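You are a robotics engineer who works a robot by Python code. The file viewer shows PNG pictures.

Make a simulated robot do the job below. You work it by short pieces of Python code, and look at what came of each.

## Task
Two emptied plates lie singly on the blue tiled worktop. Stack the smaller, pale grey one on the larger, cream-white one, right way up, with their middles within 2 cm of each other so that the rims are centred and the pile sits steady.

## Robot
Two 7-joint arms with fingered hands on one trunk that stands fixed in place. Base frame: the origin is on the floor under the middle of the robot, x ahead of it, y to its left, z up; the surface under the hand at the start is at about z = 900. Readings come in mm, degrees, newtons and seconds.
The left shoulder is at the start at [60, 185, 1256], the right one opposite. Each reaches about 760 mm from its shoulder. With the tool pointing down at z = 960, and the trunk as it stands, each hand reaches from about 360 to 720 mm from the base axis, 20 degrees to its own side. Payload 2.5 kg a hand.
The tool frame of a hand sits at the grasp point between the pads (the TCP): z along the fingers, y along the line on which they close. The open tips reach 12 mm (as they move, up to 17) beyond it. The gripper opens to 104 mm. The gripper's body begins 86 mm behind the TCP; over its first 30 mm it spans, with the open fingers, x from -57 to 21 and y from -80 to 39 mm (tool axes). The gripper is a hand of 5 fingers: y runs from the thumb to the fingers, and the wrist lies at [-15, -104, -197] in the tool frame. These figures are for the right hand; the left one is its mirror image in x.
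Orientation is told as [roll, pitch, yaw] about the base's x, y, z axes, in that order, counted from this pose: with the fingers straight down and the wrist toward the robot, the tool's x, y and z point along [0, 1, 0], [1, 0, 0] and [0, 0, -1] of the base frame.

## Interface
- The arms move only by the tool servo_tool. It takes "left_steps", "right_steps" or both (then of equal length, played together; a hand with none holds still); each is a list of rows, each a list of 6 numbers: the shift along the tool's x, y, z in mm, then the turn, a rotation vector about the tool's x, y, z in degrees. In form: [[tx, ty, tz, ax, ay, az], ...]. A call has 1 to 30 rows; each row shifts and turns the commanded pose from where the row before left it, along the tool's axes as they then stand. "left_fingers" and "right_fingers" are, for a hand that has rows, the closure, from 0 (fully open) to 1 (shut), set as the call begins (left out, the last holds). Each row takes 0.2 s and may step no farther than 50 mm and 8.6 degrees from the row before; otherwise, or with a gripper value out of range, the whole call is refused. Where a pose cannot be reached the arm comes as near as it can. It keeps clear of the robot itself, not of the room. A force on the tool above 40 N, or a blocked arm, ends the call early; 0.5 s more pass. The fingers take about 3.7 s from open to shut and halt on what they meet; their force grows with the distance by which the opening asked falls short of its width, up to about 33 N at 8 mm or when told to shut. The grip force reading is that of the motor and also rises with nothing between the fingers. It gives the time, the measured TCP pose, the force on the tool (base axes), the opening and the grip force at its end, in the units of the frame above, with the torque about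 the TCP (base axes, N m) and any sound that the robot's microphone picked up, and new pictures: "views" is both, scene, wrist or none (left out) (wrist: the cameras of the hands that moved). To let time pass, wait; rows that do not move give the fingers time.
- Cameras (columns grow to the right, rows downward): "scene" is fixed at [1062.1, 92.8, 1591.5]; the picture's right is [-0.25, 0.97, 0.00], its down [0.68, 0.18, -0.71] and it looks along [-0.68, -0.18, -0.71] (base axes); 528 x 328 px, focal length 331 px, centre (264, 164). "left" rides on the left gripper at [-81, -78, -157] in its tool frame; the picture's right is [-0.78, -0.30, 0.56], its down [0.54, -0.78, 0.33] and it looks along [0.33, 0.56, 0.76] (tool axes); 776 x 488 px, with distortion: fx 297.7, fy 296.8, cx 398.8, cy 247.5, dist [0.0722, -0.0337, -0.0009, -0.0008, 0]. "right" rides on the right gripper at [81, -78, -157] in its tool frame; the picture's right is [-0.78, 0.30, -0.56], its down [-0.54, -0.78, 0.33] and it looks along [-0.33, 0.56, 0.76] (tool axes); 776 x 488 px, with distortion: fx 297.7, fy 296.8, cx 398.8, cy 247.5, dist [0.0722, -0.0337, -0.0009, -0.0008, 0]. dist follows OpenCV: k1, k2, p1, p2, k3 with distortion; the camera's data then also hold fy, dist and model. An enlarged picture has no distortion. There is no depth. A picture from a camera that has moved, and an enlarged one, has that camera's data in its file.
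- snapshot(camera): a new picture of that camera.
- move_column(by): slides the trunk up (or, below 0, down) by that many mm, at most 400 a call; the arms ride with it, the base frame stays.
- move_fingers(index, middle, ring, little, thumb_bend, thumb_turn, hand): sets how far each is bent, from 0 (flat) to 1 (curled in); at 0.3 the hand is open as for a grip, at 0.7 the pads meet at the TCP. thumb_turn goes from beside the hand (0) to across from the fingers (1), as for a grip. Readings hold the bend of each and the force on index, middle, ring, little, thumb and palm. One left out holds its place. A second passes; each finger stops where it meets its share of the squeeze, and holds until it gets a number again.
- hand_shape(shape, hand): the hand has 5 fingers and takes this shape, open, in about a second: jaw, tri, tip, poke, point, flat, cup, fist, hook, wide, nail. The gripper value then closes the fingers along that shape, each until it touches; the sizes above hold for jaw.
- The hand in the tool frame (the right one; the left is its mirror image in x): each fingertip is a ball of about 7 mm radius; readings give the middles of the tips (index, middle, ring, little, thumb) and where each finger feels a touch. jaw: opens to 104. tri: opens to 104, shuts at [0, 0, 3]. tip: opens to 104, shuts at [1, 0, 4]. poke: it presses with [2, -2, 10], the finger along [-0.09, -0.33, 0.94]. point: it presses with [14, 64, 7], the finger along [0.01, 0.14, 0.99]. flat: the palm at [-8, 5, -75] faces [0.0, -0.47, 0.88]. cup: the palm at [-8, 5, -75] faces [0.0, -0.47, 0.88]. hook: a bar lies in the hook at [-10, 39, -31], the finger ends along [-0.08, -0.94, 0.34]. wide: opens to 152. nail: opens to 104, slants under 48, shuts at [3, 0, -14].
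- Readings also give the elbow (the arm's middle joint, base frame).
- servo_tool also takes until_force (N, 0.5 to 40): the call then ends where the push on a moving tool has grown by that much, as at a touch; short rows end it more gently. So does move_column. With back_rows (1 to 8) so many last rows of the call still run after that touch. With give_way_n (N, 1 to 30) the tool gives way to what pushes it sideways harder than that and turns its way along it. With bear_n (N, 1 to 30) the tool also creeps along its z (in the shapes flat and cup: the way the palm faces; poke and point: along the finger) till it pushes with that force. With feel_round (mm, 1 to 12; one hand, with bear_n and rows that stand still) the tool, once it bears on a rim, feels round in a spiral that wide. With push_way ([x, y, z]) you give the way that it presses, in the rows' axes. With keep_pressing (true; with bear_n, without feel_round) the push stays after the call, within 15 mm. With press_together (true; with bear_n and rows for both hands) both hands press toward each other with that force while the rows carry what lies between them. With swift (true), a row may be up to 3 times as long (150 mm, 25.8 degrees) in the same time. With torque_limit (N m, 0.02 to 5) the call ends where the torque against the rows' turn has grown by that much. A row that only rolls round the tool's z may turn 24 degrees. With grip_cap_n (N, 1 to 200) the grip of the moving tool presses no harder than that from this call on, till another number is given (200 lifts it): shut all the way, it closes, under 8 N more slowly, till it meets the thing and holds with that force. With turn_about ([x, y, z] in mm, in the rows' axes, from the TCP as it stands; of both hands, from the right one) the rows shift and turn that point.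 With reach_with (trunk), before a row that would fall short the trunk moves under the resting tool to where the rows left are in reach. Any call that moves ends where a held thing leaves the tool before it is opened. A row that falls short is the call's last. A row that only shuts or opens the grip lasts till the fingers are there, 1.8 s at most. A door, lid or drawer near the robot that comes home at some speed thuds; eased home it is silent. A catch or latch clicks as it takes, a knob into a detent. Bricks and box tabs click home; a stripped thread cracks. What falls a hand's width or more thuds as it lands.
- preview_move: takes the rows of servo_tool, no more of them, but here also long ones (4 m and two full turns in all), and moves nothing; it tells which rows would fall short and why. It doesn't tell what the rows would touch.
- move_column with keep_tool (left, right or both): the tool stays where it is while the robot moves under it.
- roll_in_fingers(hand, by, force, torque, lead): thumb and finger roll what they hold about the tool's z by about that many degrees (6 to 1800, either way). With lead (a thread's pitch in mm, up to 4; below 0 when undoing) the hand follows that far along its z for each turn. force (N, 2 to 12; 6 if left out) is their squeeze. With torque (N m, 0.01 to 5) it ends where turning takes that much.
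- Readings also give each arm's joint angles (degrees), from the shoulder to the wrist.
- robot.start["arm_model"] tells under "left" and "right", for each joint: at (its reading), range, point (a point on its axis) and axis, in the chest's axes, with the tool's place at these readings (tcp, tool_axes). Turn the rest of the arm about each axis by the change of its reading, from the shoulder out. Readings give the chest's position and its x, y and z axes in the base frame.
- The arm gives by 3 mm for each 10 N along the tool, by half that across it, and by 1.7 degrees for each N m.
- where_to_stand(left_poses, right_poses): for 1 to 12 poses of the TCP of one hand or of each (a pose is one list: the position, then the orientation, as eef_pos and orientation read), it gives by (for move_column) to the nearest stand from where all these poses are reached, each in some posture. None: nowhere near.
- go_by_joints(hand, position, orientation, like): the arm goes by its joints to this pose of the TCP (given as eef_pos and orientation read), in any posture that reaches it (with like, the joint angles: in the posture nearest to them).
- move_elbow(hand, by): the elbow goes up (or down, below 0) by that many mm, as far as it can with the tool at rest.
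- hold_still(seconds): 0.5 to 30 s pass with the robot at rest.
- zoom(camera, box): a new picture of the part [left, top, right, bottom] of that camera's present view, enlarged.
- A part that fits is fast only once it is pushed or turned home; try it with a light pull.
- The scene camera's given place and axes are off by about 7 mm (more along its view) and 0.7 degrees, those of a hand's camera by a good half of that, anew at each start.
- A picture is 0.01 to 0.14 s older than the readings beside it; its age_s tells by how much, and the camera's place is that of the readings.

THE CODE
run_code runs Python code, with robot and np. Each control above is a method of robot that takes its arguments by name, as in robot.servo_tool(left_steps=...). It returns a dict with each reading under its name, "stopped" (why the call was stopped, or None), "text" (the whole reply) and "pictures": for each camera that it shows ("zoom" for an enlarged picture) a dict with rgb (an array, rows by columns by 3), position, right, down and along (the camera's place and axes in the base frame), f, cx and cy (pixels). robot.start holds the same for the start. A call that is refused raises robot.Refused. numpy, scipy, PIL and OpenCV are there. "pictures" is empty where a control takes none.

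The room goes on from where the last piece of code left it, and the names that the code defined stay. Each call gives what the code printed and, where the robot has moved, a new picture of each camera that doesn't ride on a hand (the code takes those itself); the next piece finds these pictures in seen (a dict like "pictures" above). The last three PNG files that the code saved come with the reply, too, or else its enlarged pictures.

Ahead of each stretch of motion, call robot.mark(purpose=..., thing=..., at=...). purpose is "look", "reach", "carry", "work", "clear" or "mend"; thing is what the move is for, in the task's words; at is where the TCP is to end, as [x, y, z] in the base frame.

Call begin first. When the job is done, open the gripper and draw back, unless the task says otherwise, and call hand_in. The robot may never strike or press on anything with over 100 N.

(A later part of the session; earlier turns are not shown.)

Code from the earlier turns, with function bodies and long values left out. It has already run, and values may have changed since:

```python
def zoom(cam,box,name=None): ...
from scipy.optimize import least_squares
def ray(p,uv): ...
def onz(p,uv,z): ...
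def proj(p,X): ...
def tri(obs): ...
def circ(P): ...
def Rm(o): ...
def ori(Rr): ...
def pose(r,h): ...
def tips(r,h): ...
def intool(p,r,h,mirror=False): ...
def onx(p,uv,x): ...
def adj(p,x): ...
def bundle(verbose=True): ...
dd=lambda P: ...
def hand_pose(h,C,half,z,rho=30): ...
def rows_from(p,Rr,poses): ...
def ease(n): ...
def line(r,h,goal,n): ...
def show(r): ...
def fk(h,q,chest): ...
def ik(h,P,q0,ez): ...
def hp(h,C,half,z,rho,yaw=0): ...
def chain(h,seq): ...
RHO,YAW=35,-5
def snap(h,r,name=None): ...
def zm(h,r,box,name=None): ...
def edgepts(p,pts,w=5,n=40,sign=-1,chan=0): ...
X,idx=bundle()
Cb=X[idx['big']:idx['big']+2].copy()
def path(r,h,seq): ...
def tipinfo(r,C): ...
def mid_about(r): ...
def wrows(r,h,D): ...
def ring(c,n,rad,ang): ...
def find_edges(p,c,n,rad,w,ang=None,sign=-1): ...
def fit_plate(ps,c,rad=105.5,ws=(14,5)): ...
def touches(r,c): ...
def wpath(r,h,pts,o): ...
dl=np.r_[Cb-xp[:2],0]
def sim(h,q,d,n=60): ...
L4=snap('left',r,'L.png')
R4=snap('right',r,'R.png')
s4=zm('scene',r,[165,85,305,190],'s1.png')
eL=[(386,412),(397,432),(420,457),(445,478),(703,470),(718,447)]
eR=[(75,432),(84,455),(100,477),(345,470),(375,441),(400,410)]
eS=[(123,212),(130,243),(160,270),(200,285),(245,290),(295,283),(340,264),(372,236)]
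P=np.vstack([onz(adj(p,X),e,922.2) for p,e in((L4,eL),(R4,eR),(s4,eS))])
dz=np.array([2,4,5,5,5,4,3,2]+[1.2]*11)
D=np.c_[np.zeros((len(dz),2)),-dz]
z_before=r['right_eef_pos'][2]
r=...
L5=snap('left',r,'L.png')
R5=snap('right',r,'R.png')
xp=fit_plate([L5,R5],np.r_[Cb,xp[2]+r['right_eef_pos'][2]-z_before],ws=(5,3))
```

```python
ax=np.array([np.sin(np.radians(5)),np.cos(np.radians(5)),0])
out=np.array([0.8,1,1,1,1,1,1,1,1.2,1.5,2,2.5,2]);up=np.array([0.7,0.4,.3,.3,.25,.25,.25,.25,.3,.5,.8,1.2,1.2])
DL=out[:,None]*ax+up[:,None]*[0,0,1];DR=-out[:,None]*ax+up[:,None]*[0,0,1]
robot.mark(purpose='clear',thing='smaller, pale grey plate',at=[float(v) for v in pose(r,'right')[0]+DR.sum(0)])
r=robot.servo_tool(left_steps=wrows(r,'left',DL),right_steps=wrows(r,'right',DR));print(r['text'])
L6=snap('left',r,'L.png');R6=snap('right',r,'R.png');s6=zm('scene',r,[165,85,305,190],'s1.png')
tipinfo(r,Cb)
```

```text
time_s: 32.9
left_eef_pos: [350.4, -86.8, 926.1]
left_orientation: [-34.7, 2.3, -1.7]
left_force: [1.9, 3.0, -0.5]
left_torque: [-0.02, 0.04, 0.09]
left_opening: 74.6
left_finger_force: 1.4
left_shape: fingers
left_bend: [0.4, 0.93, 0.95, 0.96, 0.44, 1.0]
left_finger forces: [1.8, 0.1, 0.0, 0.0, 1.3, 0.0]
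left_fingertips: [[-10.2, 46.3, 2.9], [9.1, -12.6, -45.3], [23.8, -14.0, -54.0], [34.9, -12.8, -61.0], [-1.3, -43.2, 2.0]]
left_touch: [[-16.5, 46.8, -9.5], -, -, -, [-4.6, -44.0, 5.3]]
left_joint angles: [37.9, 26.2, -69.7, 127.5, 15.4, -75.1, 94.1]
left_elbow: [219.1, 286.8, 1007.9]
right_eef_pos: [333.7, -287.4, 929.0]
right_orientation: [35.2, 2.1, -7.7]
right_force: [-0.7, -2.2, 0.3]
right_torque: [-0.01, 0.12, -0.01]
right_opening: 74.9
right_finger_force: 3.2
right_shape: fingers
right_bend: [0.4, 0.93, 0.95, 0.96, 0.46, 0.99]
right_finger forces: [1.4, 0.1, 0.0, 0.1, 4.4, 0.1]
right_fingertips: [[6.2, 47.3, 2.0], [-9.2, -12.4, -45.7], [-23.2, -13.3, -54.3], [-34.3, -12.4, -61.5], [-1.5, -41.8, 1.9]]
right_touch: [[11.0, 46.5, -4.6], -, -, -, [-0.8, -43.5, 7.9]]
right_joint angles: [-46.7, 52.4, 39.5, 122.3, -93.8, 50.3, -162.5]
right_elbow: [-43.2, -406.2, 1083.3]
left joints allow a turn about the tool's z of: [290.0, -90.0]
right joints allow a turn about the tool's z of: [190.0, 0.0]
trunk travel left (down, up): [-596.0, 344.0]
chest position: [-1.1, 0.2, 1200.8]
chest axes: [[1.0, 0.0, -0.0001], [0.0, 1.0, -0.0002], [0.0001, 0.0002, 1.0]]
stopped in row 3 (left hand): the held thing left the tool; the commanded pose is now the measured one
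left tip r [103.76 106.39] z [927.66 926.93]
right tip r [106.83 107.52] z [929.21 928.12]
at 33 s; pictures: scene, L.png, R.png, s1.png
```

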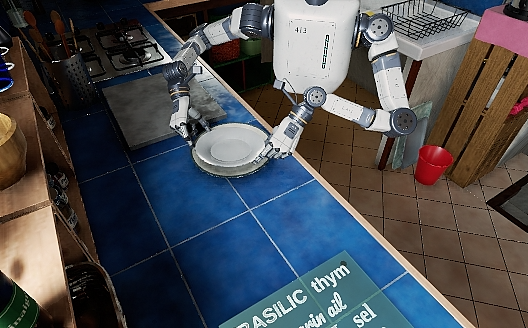

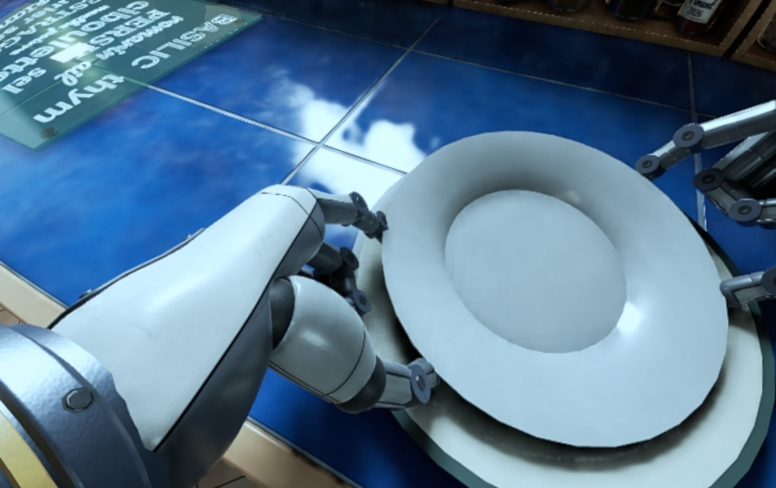

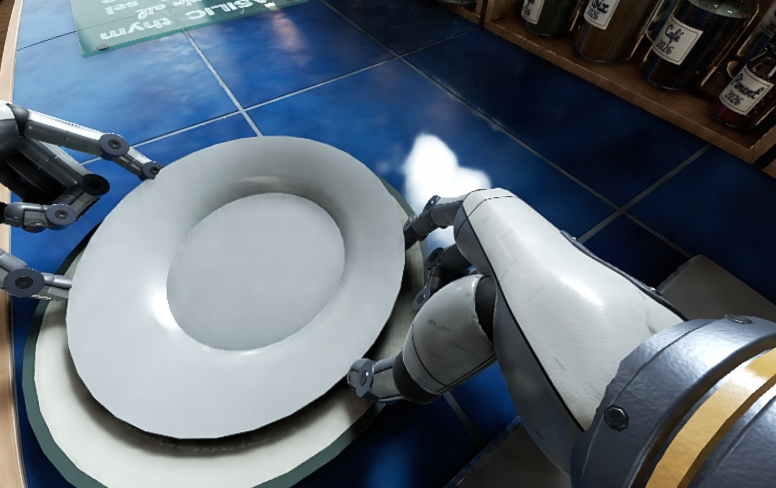

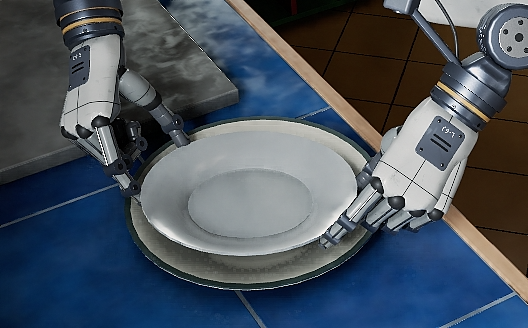

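```python
out=np.array([1,1,1,1,1,1,1.2,1.5,2,2.5,2]);up=np.array([.3,.2,.1,.1,.1,.1,.2,.4,.8,1.2,1.2])
DL=out[:,None]*ax+up[:,None]*[0,0,1];DR=-out[:,None]*ax+up[:,None]*[0,0,1]
r=robot.servo_tool(left_steps=wrows(r,'left',DL),right_steps=wrows(r,'right',DR));print(r['text'])
L6=snap('left',r,'L.png');R6=snap('right',r,'R.png');s6=zm('scene',r,[165,85,305,190],'s1.png')
tipinfo(r,Cb)
```

```text
time_s: 34.3
left_eef_pos: [350.3, -84.9, 928.7]
left_orientation: [-34.7, 1.9, -2.1]
left_force: [1.2, -3.0, 4.3]
left_torque: [-0.03, -0.19, -0.08]
left_opening: 80.5
left_finger_force: 3.0
left_shape: fingers
left_bend: [0.39, 0.93, 0.95, 0.96, 0.42, 0.98]
left_finger forces: [6.6, 0.0, 0.0, 0.0, 0.0, 0.1]
left_fingertips: [[-5.7, 47.8, 3.1], [9.1, -12.6, -45.3], [23.8, -14.0, -54.0], [34.9, -12.8, -61.0], [-3.1, -46.9, 2.4]]
left_touch: [[-2.5, 51.6, 6.7], -, -, -, -]
left_joint angles: [37.9, 27.0, -69.4, 128.0, 15.9, -74.5, 93.7]
left_elbow: [216.8, 292.3, 1010.1]
right_eef_pos: [332.4, -290.3, 931.6]
right_orientation: [35.3, 2.5, -8.0]
right_force: [1.0, 0.7, 3.0]
right_torque: [0.07, 0.26, -0.12]
right_opening: 92.7
right_finger_force: 2.2
right_shape: fingers
right_bend: [0.38, 0.93, 0.95, 0.96, 0.37, 0.98]
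right_finger forces: [1.4, 0.0, 0.1, 0.1, 3.4, 0.0]
right_fingertips: [[7.2, 49.1, 2.8], [-9.2, -12.4, -45.7], [-23.2, -13.3, -54.3], [-34.3, -12.4, -61.5], [-3.4, -57.7, 1.5]]
right_touch: [[11.4, 46.0, -0.1], -, -, -, [-9.1, -63.7, 6.7]]
right_joint angles: [-46.8, 52.4, 40.1, 122.0, -93.2, 50.9, -162.6]
right_elbow: [-41.7, -408.1, 1083.3]
left joints allow a turn about the tool's z of: [290.0, -90.0]
right joints allow a turn about the tool's z of: [190.0, 0.0]
trunk travel left (down, up): [-596.0, 344.0]
chest position: [-1.4, -0.1, 1201.1]
chest axes: [[1.0, 0.0, 0.0002], [0.0, 1.0, 0.0001], [-0.0002, -0.0001, 1.0]]
stopped in row 2 (left hand): the held thing left the tool; the commanded pose is now the measured one
left tip r [108.85 108.36] z [927.81 930.05]
right tip r [109.06 118.61] z [931.33 930.93]
at 35 s; pictures: scene, L.png, R.png, s1.png
```

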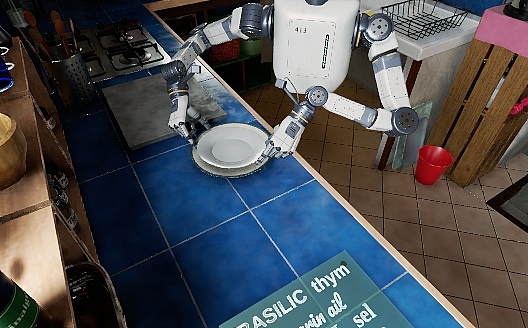

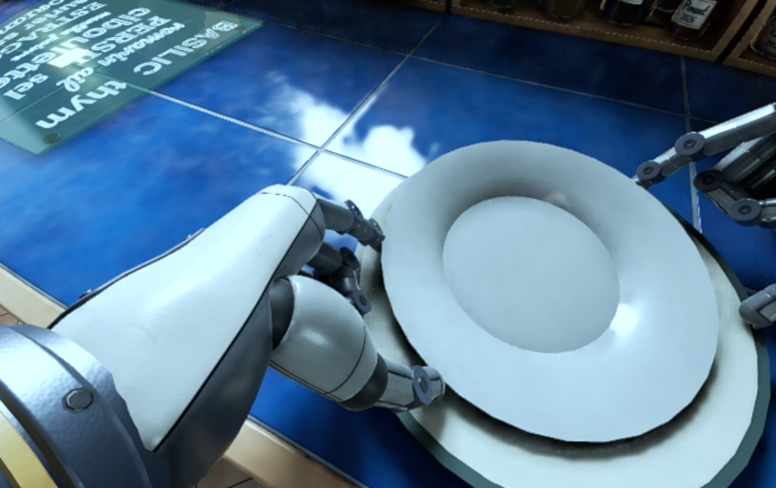

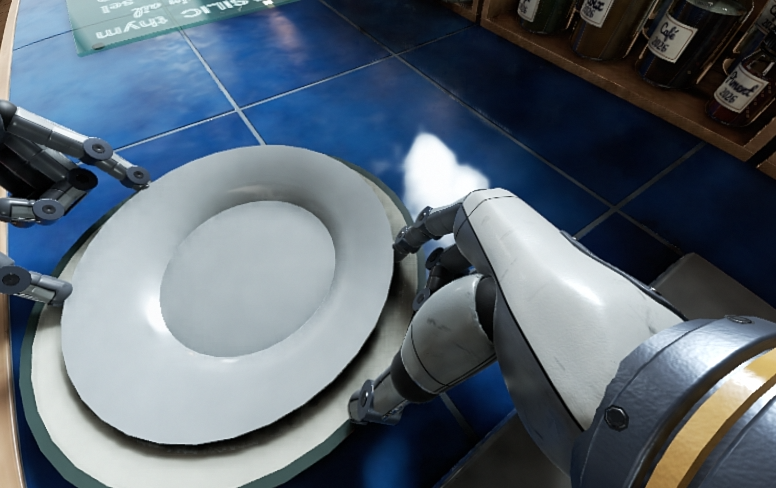

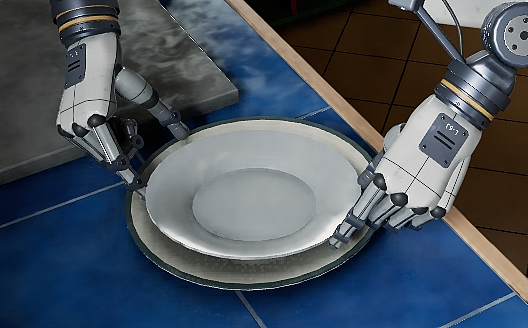

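```python
out=np.array([1.5,2,2.5,3,4,6,8,8,6,4,2]);up=np.array([1.3,1.3,1.5,2,4,8,14,20,22,16,7])
DL=out[:,None]*ax+up[:,None]*[0,0,1];DR=-out[:,None]*ax+up[:,None]*[0,0,1]
pv=robot.preview_move(left_steps=wrows(r,'left',DL),right_steps=wrows(r,'right',DR))['text'];print(pv)
if pv.startswith('every row'):
    goalL,goalR=pose(r,'left')[0]+DL.sum(0),pose(r,'right')[0]+DR.sum(0)
    robot.mark(purpose='clear',thing='smaller, pale grey plate',at=[float(v) for v in goalR])
    r=robot.servo_tool(left_steps=wrows(r,'left',DL),right_steps=wrows(r,'right',DR));print(r['text'])
    L6=snap('left',r,'L.png');R6=snap('right',r,'R.png');s6=zm('scene',r,[165,85,305,190],'s1.png')
    tipinfo(r,Cb)
```

```text
every row is in reach
left fingertips at the last pose, as now bent (base frame): [[395.0, -43.0, 1020.0], [345.0, -3.0, 1056.0], [344.0, 14.0, 1055.0], [346.0, 27.0, 1054.0], [308.0, -36.0, 1022.0]]
right fingertips at the last pose, as now bent (base frame): [[365.0, -335.0, 1024.0], [312.0, -370.0, 1059.0], [309.0, -386.0, 1057.0], [308.0, -399.0, 1056.0], [269.0, -334.0, 1025.0]]
time_s: 36.1
left_eef_pos: [353.0, -82.4, 931.3]
left_orientation: [-34.7, 2.0, -1.5]
left_force: [2.2, 2.6, 0.4]
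left_torque: [0.0, -0.01, 0.07]
left_opening: 73.1
left_finger_force: 1.4
left_shape: fingers
left_bend: [0.43, 0.93, 0.95, 0.96, 0.41, 0.99]
left_finger forces: [2.6, 0.1, 0.0, 0.1, 0.3, 0.0]
left_fingertips: [[-4.1, 41.2, 4.9], [9.1, -12.6, -45.3], [23.8, -14.0, -54.0], [34.9, -12.8, -61.0], [-0.4, -47.3, 2.4]]
left_touch: [[-7.7, 39.9, 9.3], -, -, -, -]
left_joint angles: [38.2, 27.0, -68.8, 128.4, 16.2, -75.5, 93.9]
left_elbow: [221.2, 289.4, 1010.5]
right_eef_pos: [333.1, -293.1, 930.9]
right_orientation: [35.2, 2.1, -8.1]
right_force: [0.8, -3.3, 1.8]
right_torque: [0.02, 0.0, -0.15]
right_opening: 86.5
right_finger_force: 1.1
right_shape: fingers
right_bend: [0.42, 0.93, 0.95, 0.96, 0.36, 1.0]
right_finger forces: [2.6, 0.1, 0.1, 0.0, 0.7, 0.0]
right_fingertips: [[10.0, 41.7, 5.8], [-9.2, -12.4, -45.7], [-23.2, -13.3, -54.3], [-34.3, -12.4, -61.5], [-5.9, -57.5, 1.2]]
right_touch: [[11.0, 40.7, 11.6], -, -, -, [-10.6, -57.7, 6.7]]
right_joint angles: [-46.8, 52.2, 40.7, 121.8, -92.8, 51.0, -163.2]
right_elbow: [-43.0, -409.3, 1085.6]
left joints allow a turn about the tool's z of: [290.0, -90.0]
right joints allow a turn about the tool's z of: [190.0, 0.0]
trunk travel left (down, up): [-596.0, 344.0]
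chest position: [-1.2, 0.1, 1200.9]
chest axes: [[1.0, 0.0, 0.0], [0.0, 1.0, -0.0001], [0.0, 0.0001, 1.0]]
stopped in row 2 (left hand): the held thing left the tool; the commanded pose is now the measured one
left tip r [110.05 111.49] z [928.17 931.21]
right tip r [105.03 122.34] z [930.4  928.63]
at 36 s; pictures: scene, L.png, R.png, s1.png
```

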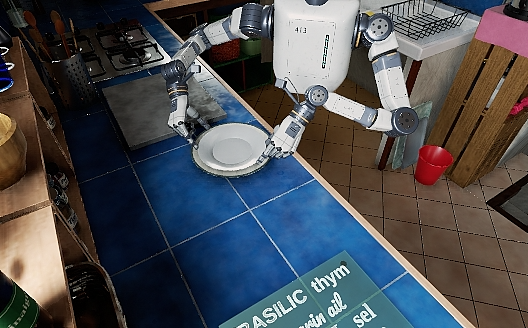

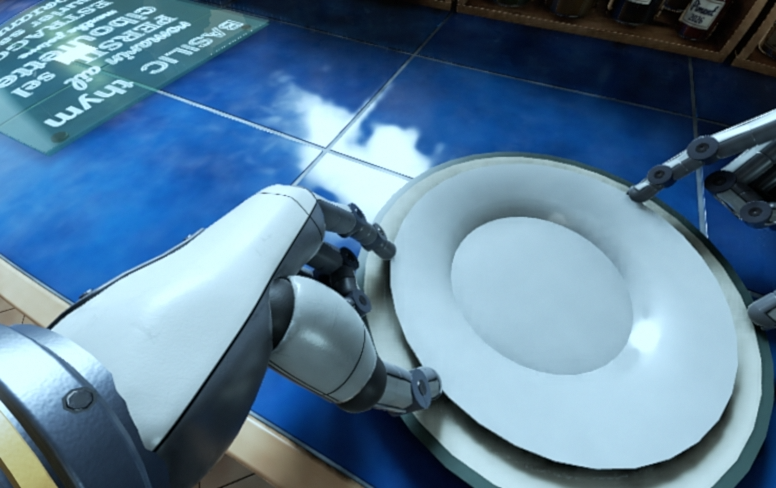

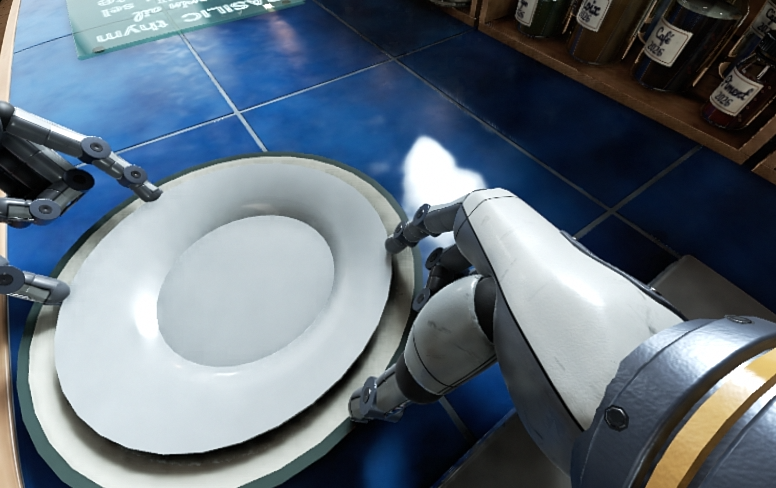

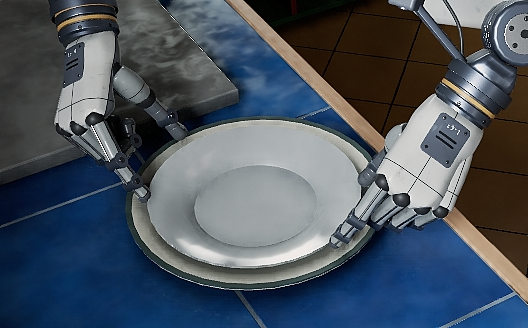

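```python
out=np.array([2,3,4,6,8,8,6,4,2]);up=np.array([2,3,5,9,14,20,21,15,6])
DL=out[:,None]*ax+up[:,None]*[0,0,1];DR=-out[:,None]*ax+up[:,None]*[0,0,1]
r=robot.servo_tool(left_steps=wrows(r,'left',DL),right_steps=wrows(r,'right',DR));print(r['text'])
L6=snap('left',r,'L.png');R6=snap('right',r,'R.png');s6=zm('scene',r,[176,113,288,187],'s1.png')
tipinfo(r,Cb)
```

```text
time_s: 38.4
left_eef_pos: [356.0, -41.3, 1025.8]
left_orientation: [-34.9, 1.9, -2.0]
left_force: [0.3, 0.5, -0.4]
left_torque: [0.01, -0.02, 0.0]
left_opening: 69.5
left_finger_force: 0.0
left_shape: fingers
left_bend: [0.44, 0.93, 0.95, 0.96, 0.42, 1.0]
left_finger forces: [0.1, 0.1, 0.1, 0.1, 0.0, 0.1]
left_fingertips: [[-4.6, 39.3, 4.9], [9.1, -12.6, -45.3], [23.8, -14.0, -54.0], [34.9, -12.8, -61.0], [0.4, -44.1, 2.7]]
left_joint angles: [49.6, 32.4, -55.8, 138.7, 37.6, -86.6, 93.2]
left_elbow: [246.7, 315.9, 1054.2]
right_eef_pos: [328.9, -335.6, 1025.0]
right_orientation: [35.2, 2.2, -7.8]
right_force: [0.2, 0.5, 0.1]
right_torque: [0.0, 0.02, 0.0]
right_opening: 85.3
right_finger_force: 0.0
right_shape: fingers
right_bend: [0.43, 0.93, 0.95, 0.96, 0.38, 1.0]
right_finger forces: [0.1, 0.0, 0.0, 0.1, 0.1, 0.0]
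right_fingertips: [[10.0, 41.2, 6.6], [-9.2, -12.4, -45.7], [-23.2, -13.3, -54.3], [-34.3, -12.4, -61.5], [-8.5, -58.3, -0.3]]
right_joint angles: [-46.0, 55.8, 61.9, 118.8, -80.6, 69.0, -161.9]
right_elbow: [-32.3, -419.0, 1096.0]
left joints allow a turn about the tool's z of: [60.0, -80.0]
right joints allow a turn about the tool's z of: [340.0, 0.0]
trunk travel left (down, up): [-596.0, 344.0]
chest position: [-1.2, -0.0, 1201.3]
chest axes: [[1.0, 0.0, 0.0], [0.0, 1.0, 0.0], [0.0, 0.0, 1.0]]
left tip r [147.52 150.08] z [1023.11 1024.82]
right tip r [144.37 164.58] z [1023.79 1022.59]
at 38 s; pictures: scene, L.png, R.png, s1.png
```

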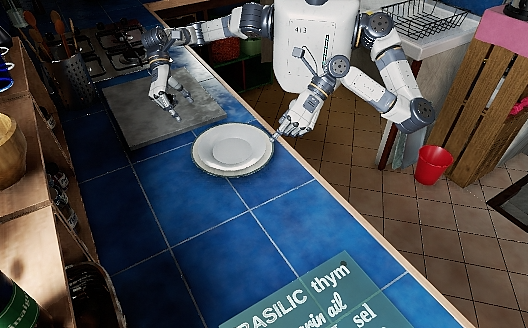

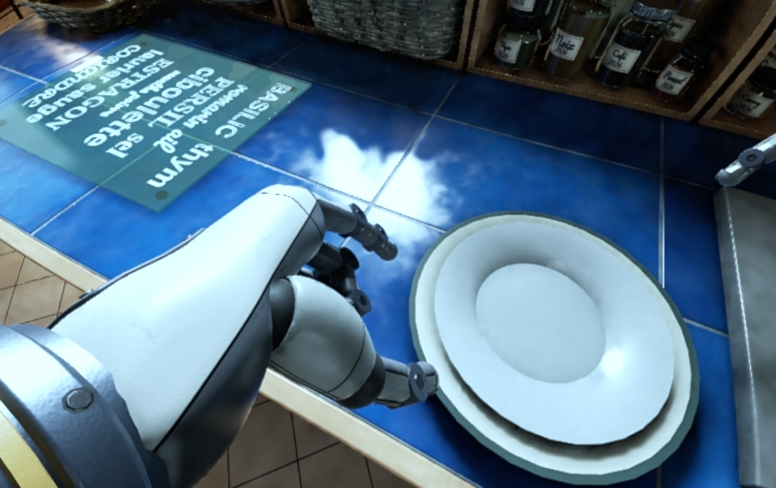

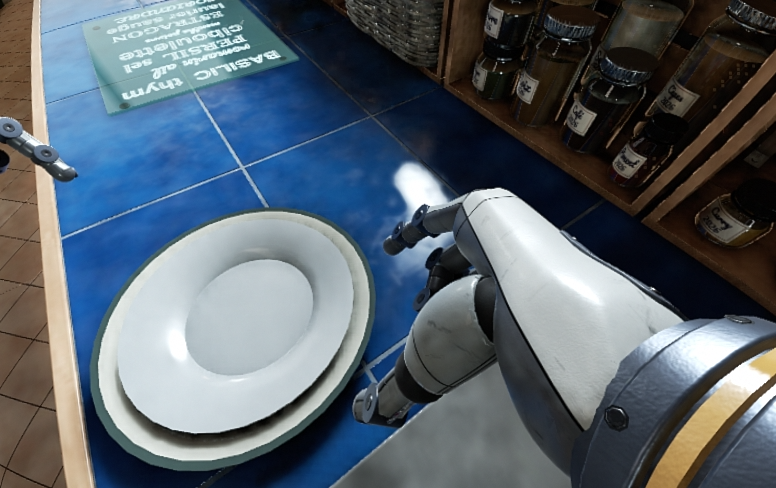

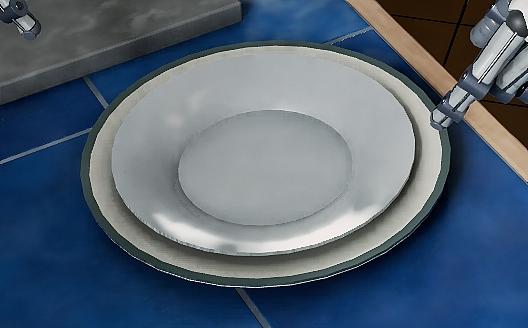

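```python
def fit3(obs,c):
    def f(x):
        n=np.array([x[3],x[4],1]);o=[]
        for p,e in obs:
            q=adj(p,X);d=ray(q,e);P=q['position']+d*(((x[:3]-q['position'])@n)/(d@n))[:,None];o.append(np.linalg.norm(P-x[:3],axis=1)-x[5])
        return np.concatenate(o)
    s=least_squares(f,np.r_[c[:3],0,0,c[3]],loss='soft_l1');print(s.x[:3],'tilt',np.degrees(s.x[3:5]),'r',s.x[5],'rms',s.fun.std());return s.x
a=fit3([(L6,[(520,222),(470,235),(440,270),(436,320),(460,375),(510,420),(580,445),(640,430),(672,385),(668,325),(630,270),(575,234)]),
 (R6,[(270,219),(210,232),(155,272),(122,330),(120,380),(145,416),(195,433),(260,420),(320,375),(350,315),(348,262),(315,229)]),
 (s6,[(270,52),(190,66),(130,108),(111,160),(130,210),(185,245),(255,256),(330,242),(390,203),(415,150),(395,98),(340,62)])],[*Cb,930,105])
b=fit3([(L6,[(515,212),(455,226),(418,265),(410,320),(450,412),(510,463),(590,486),(660,466),(695,415),(692,340),(650,272),(585,228)]),
 (R6,[(275,207),(205,222),(140,268),(100,330),(91,385),(112,440),(185,471),(260,456),(330,402),(372,325),(368,260),(330,221)]),
 (s6,[(275,41),(180,57),(110,104),(80,170),(100,228),(165,272),(250,287),(340,271),(410,226),(449,165),(405,76),(345,49)])],[*Cb,922,128])
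print('offset',np.linalg.norm(a[:2]-b[:2]),'cream moved',np.linalg.norm(b[:2]-Cb))
robot.mark(purpose='clear',thing='smaller, pale grey plate',at=r['right_eef_pos'])
robot.hand_shape(shape='jaw',hand='left');r=robot.hand_shape(shape='jaw',hand='right')
print(r['left_opening'],r['right_opening'],tips(r,'left')[:,2],tips(r,'right')[:,2])
```

```text
[ 343.34 -186.82  927.88] tilt [0.88 0.46] r 105.34554481357239 rms 0.8475251925277629
[ 342.3  -185.58  921.82] tilt [0.46 0.06] r 128.14440022916313 rms 1.2518450401407584
offset 1.6133362884618323 cream moved 2.519692428798409
98.5 101.8 [1025.19 1014.63 1007.41 1013.88 1026.16] [1023.49 1012.81 1004.9  1008.98 1024.92]
at 40 s; pictures: scene
```

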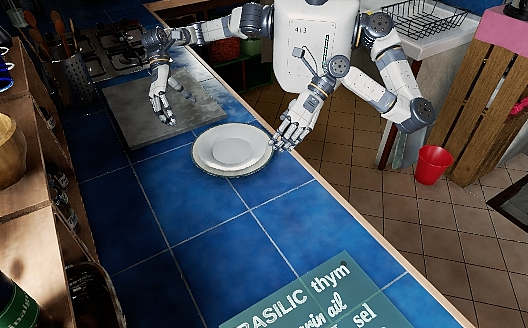

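Request:
hand_in()

```text
Handed in.
```

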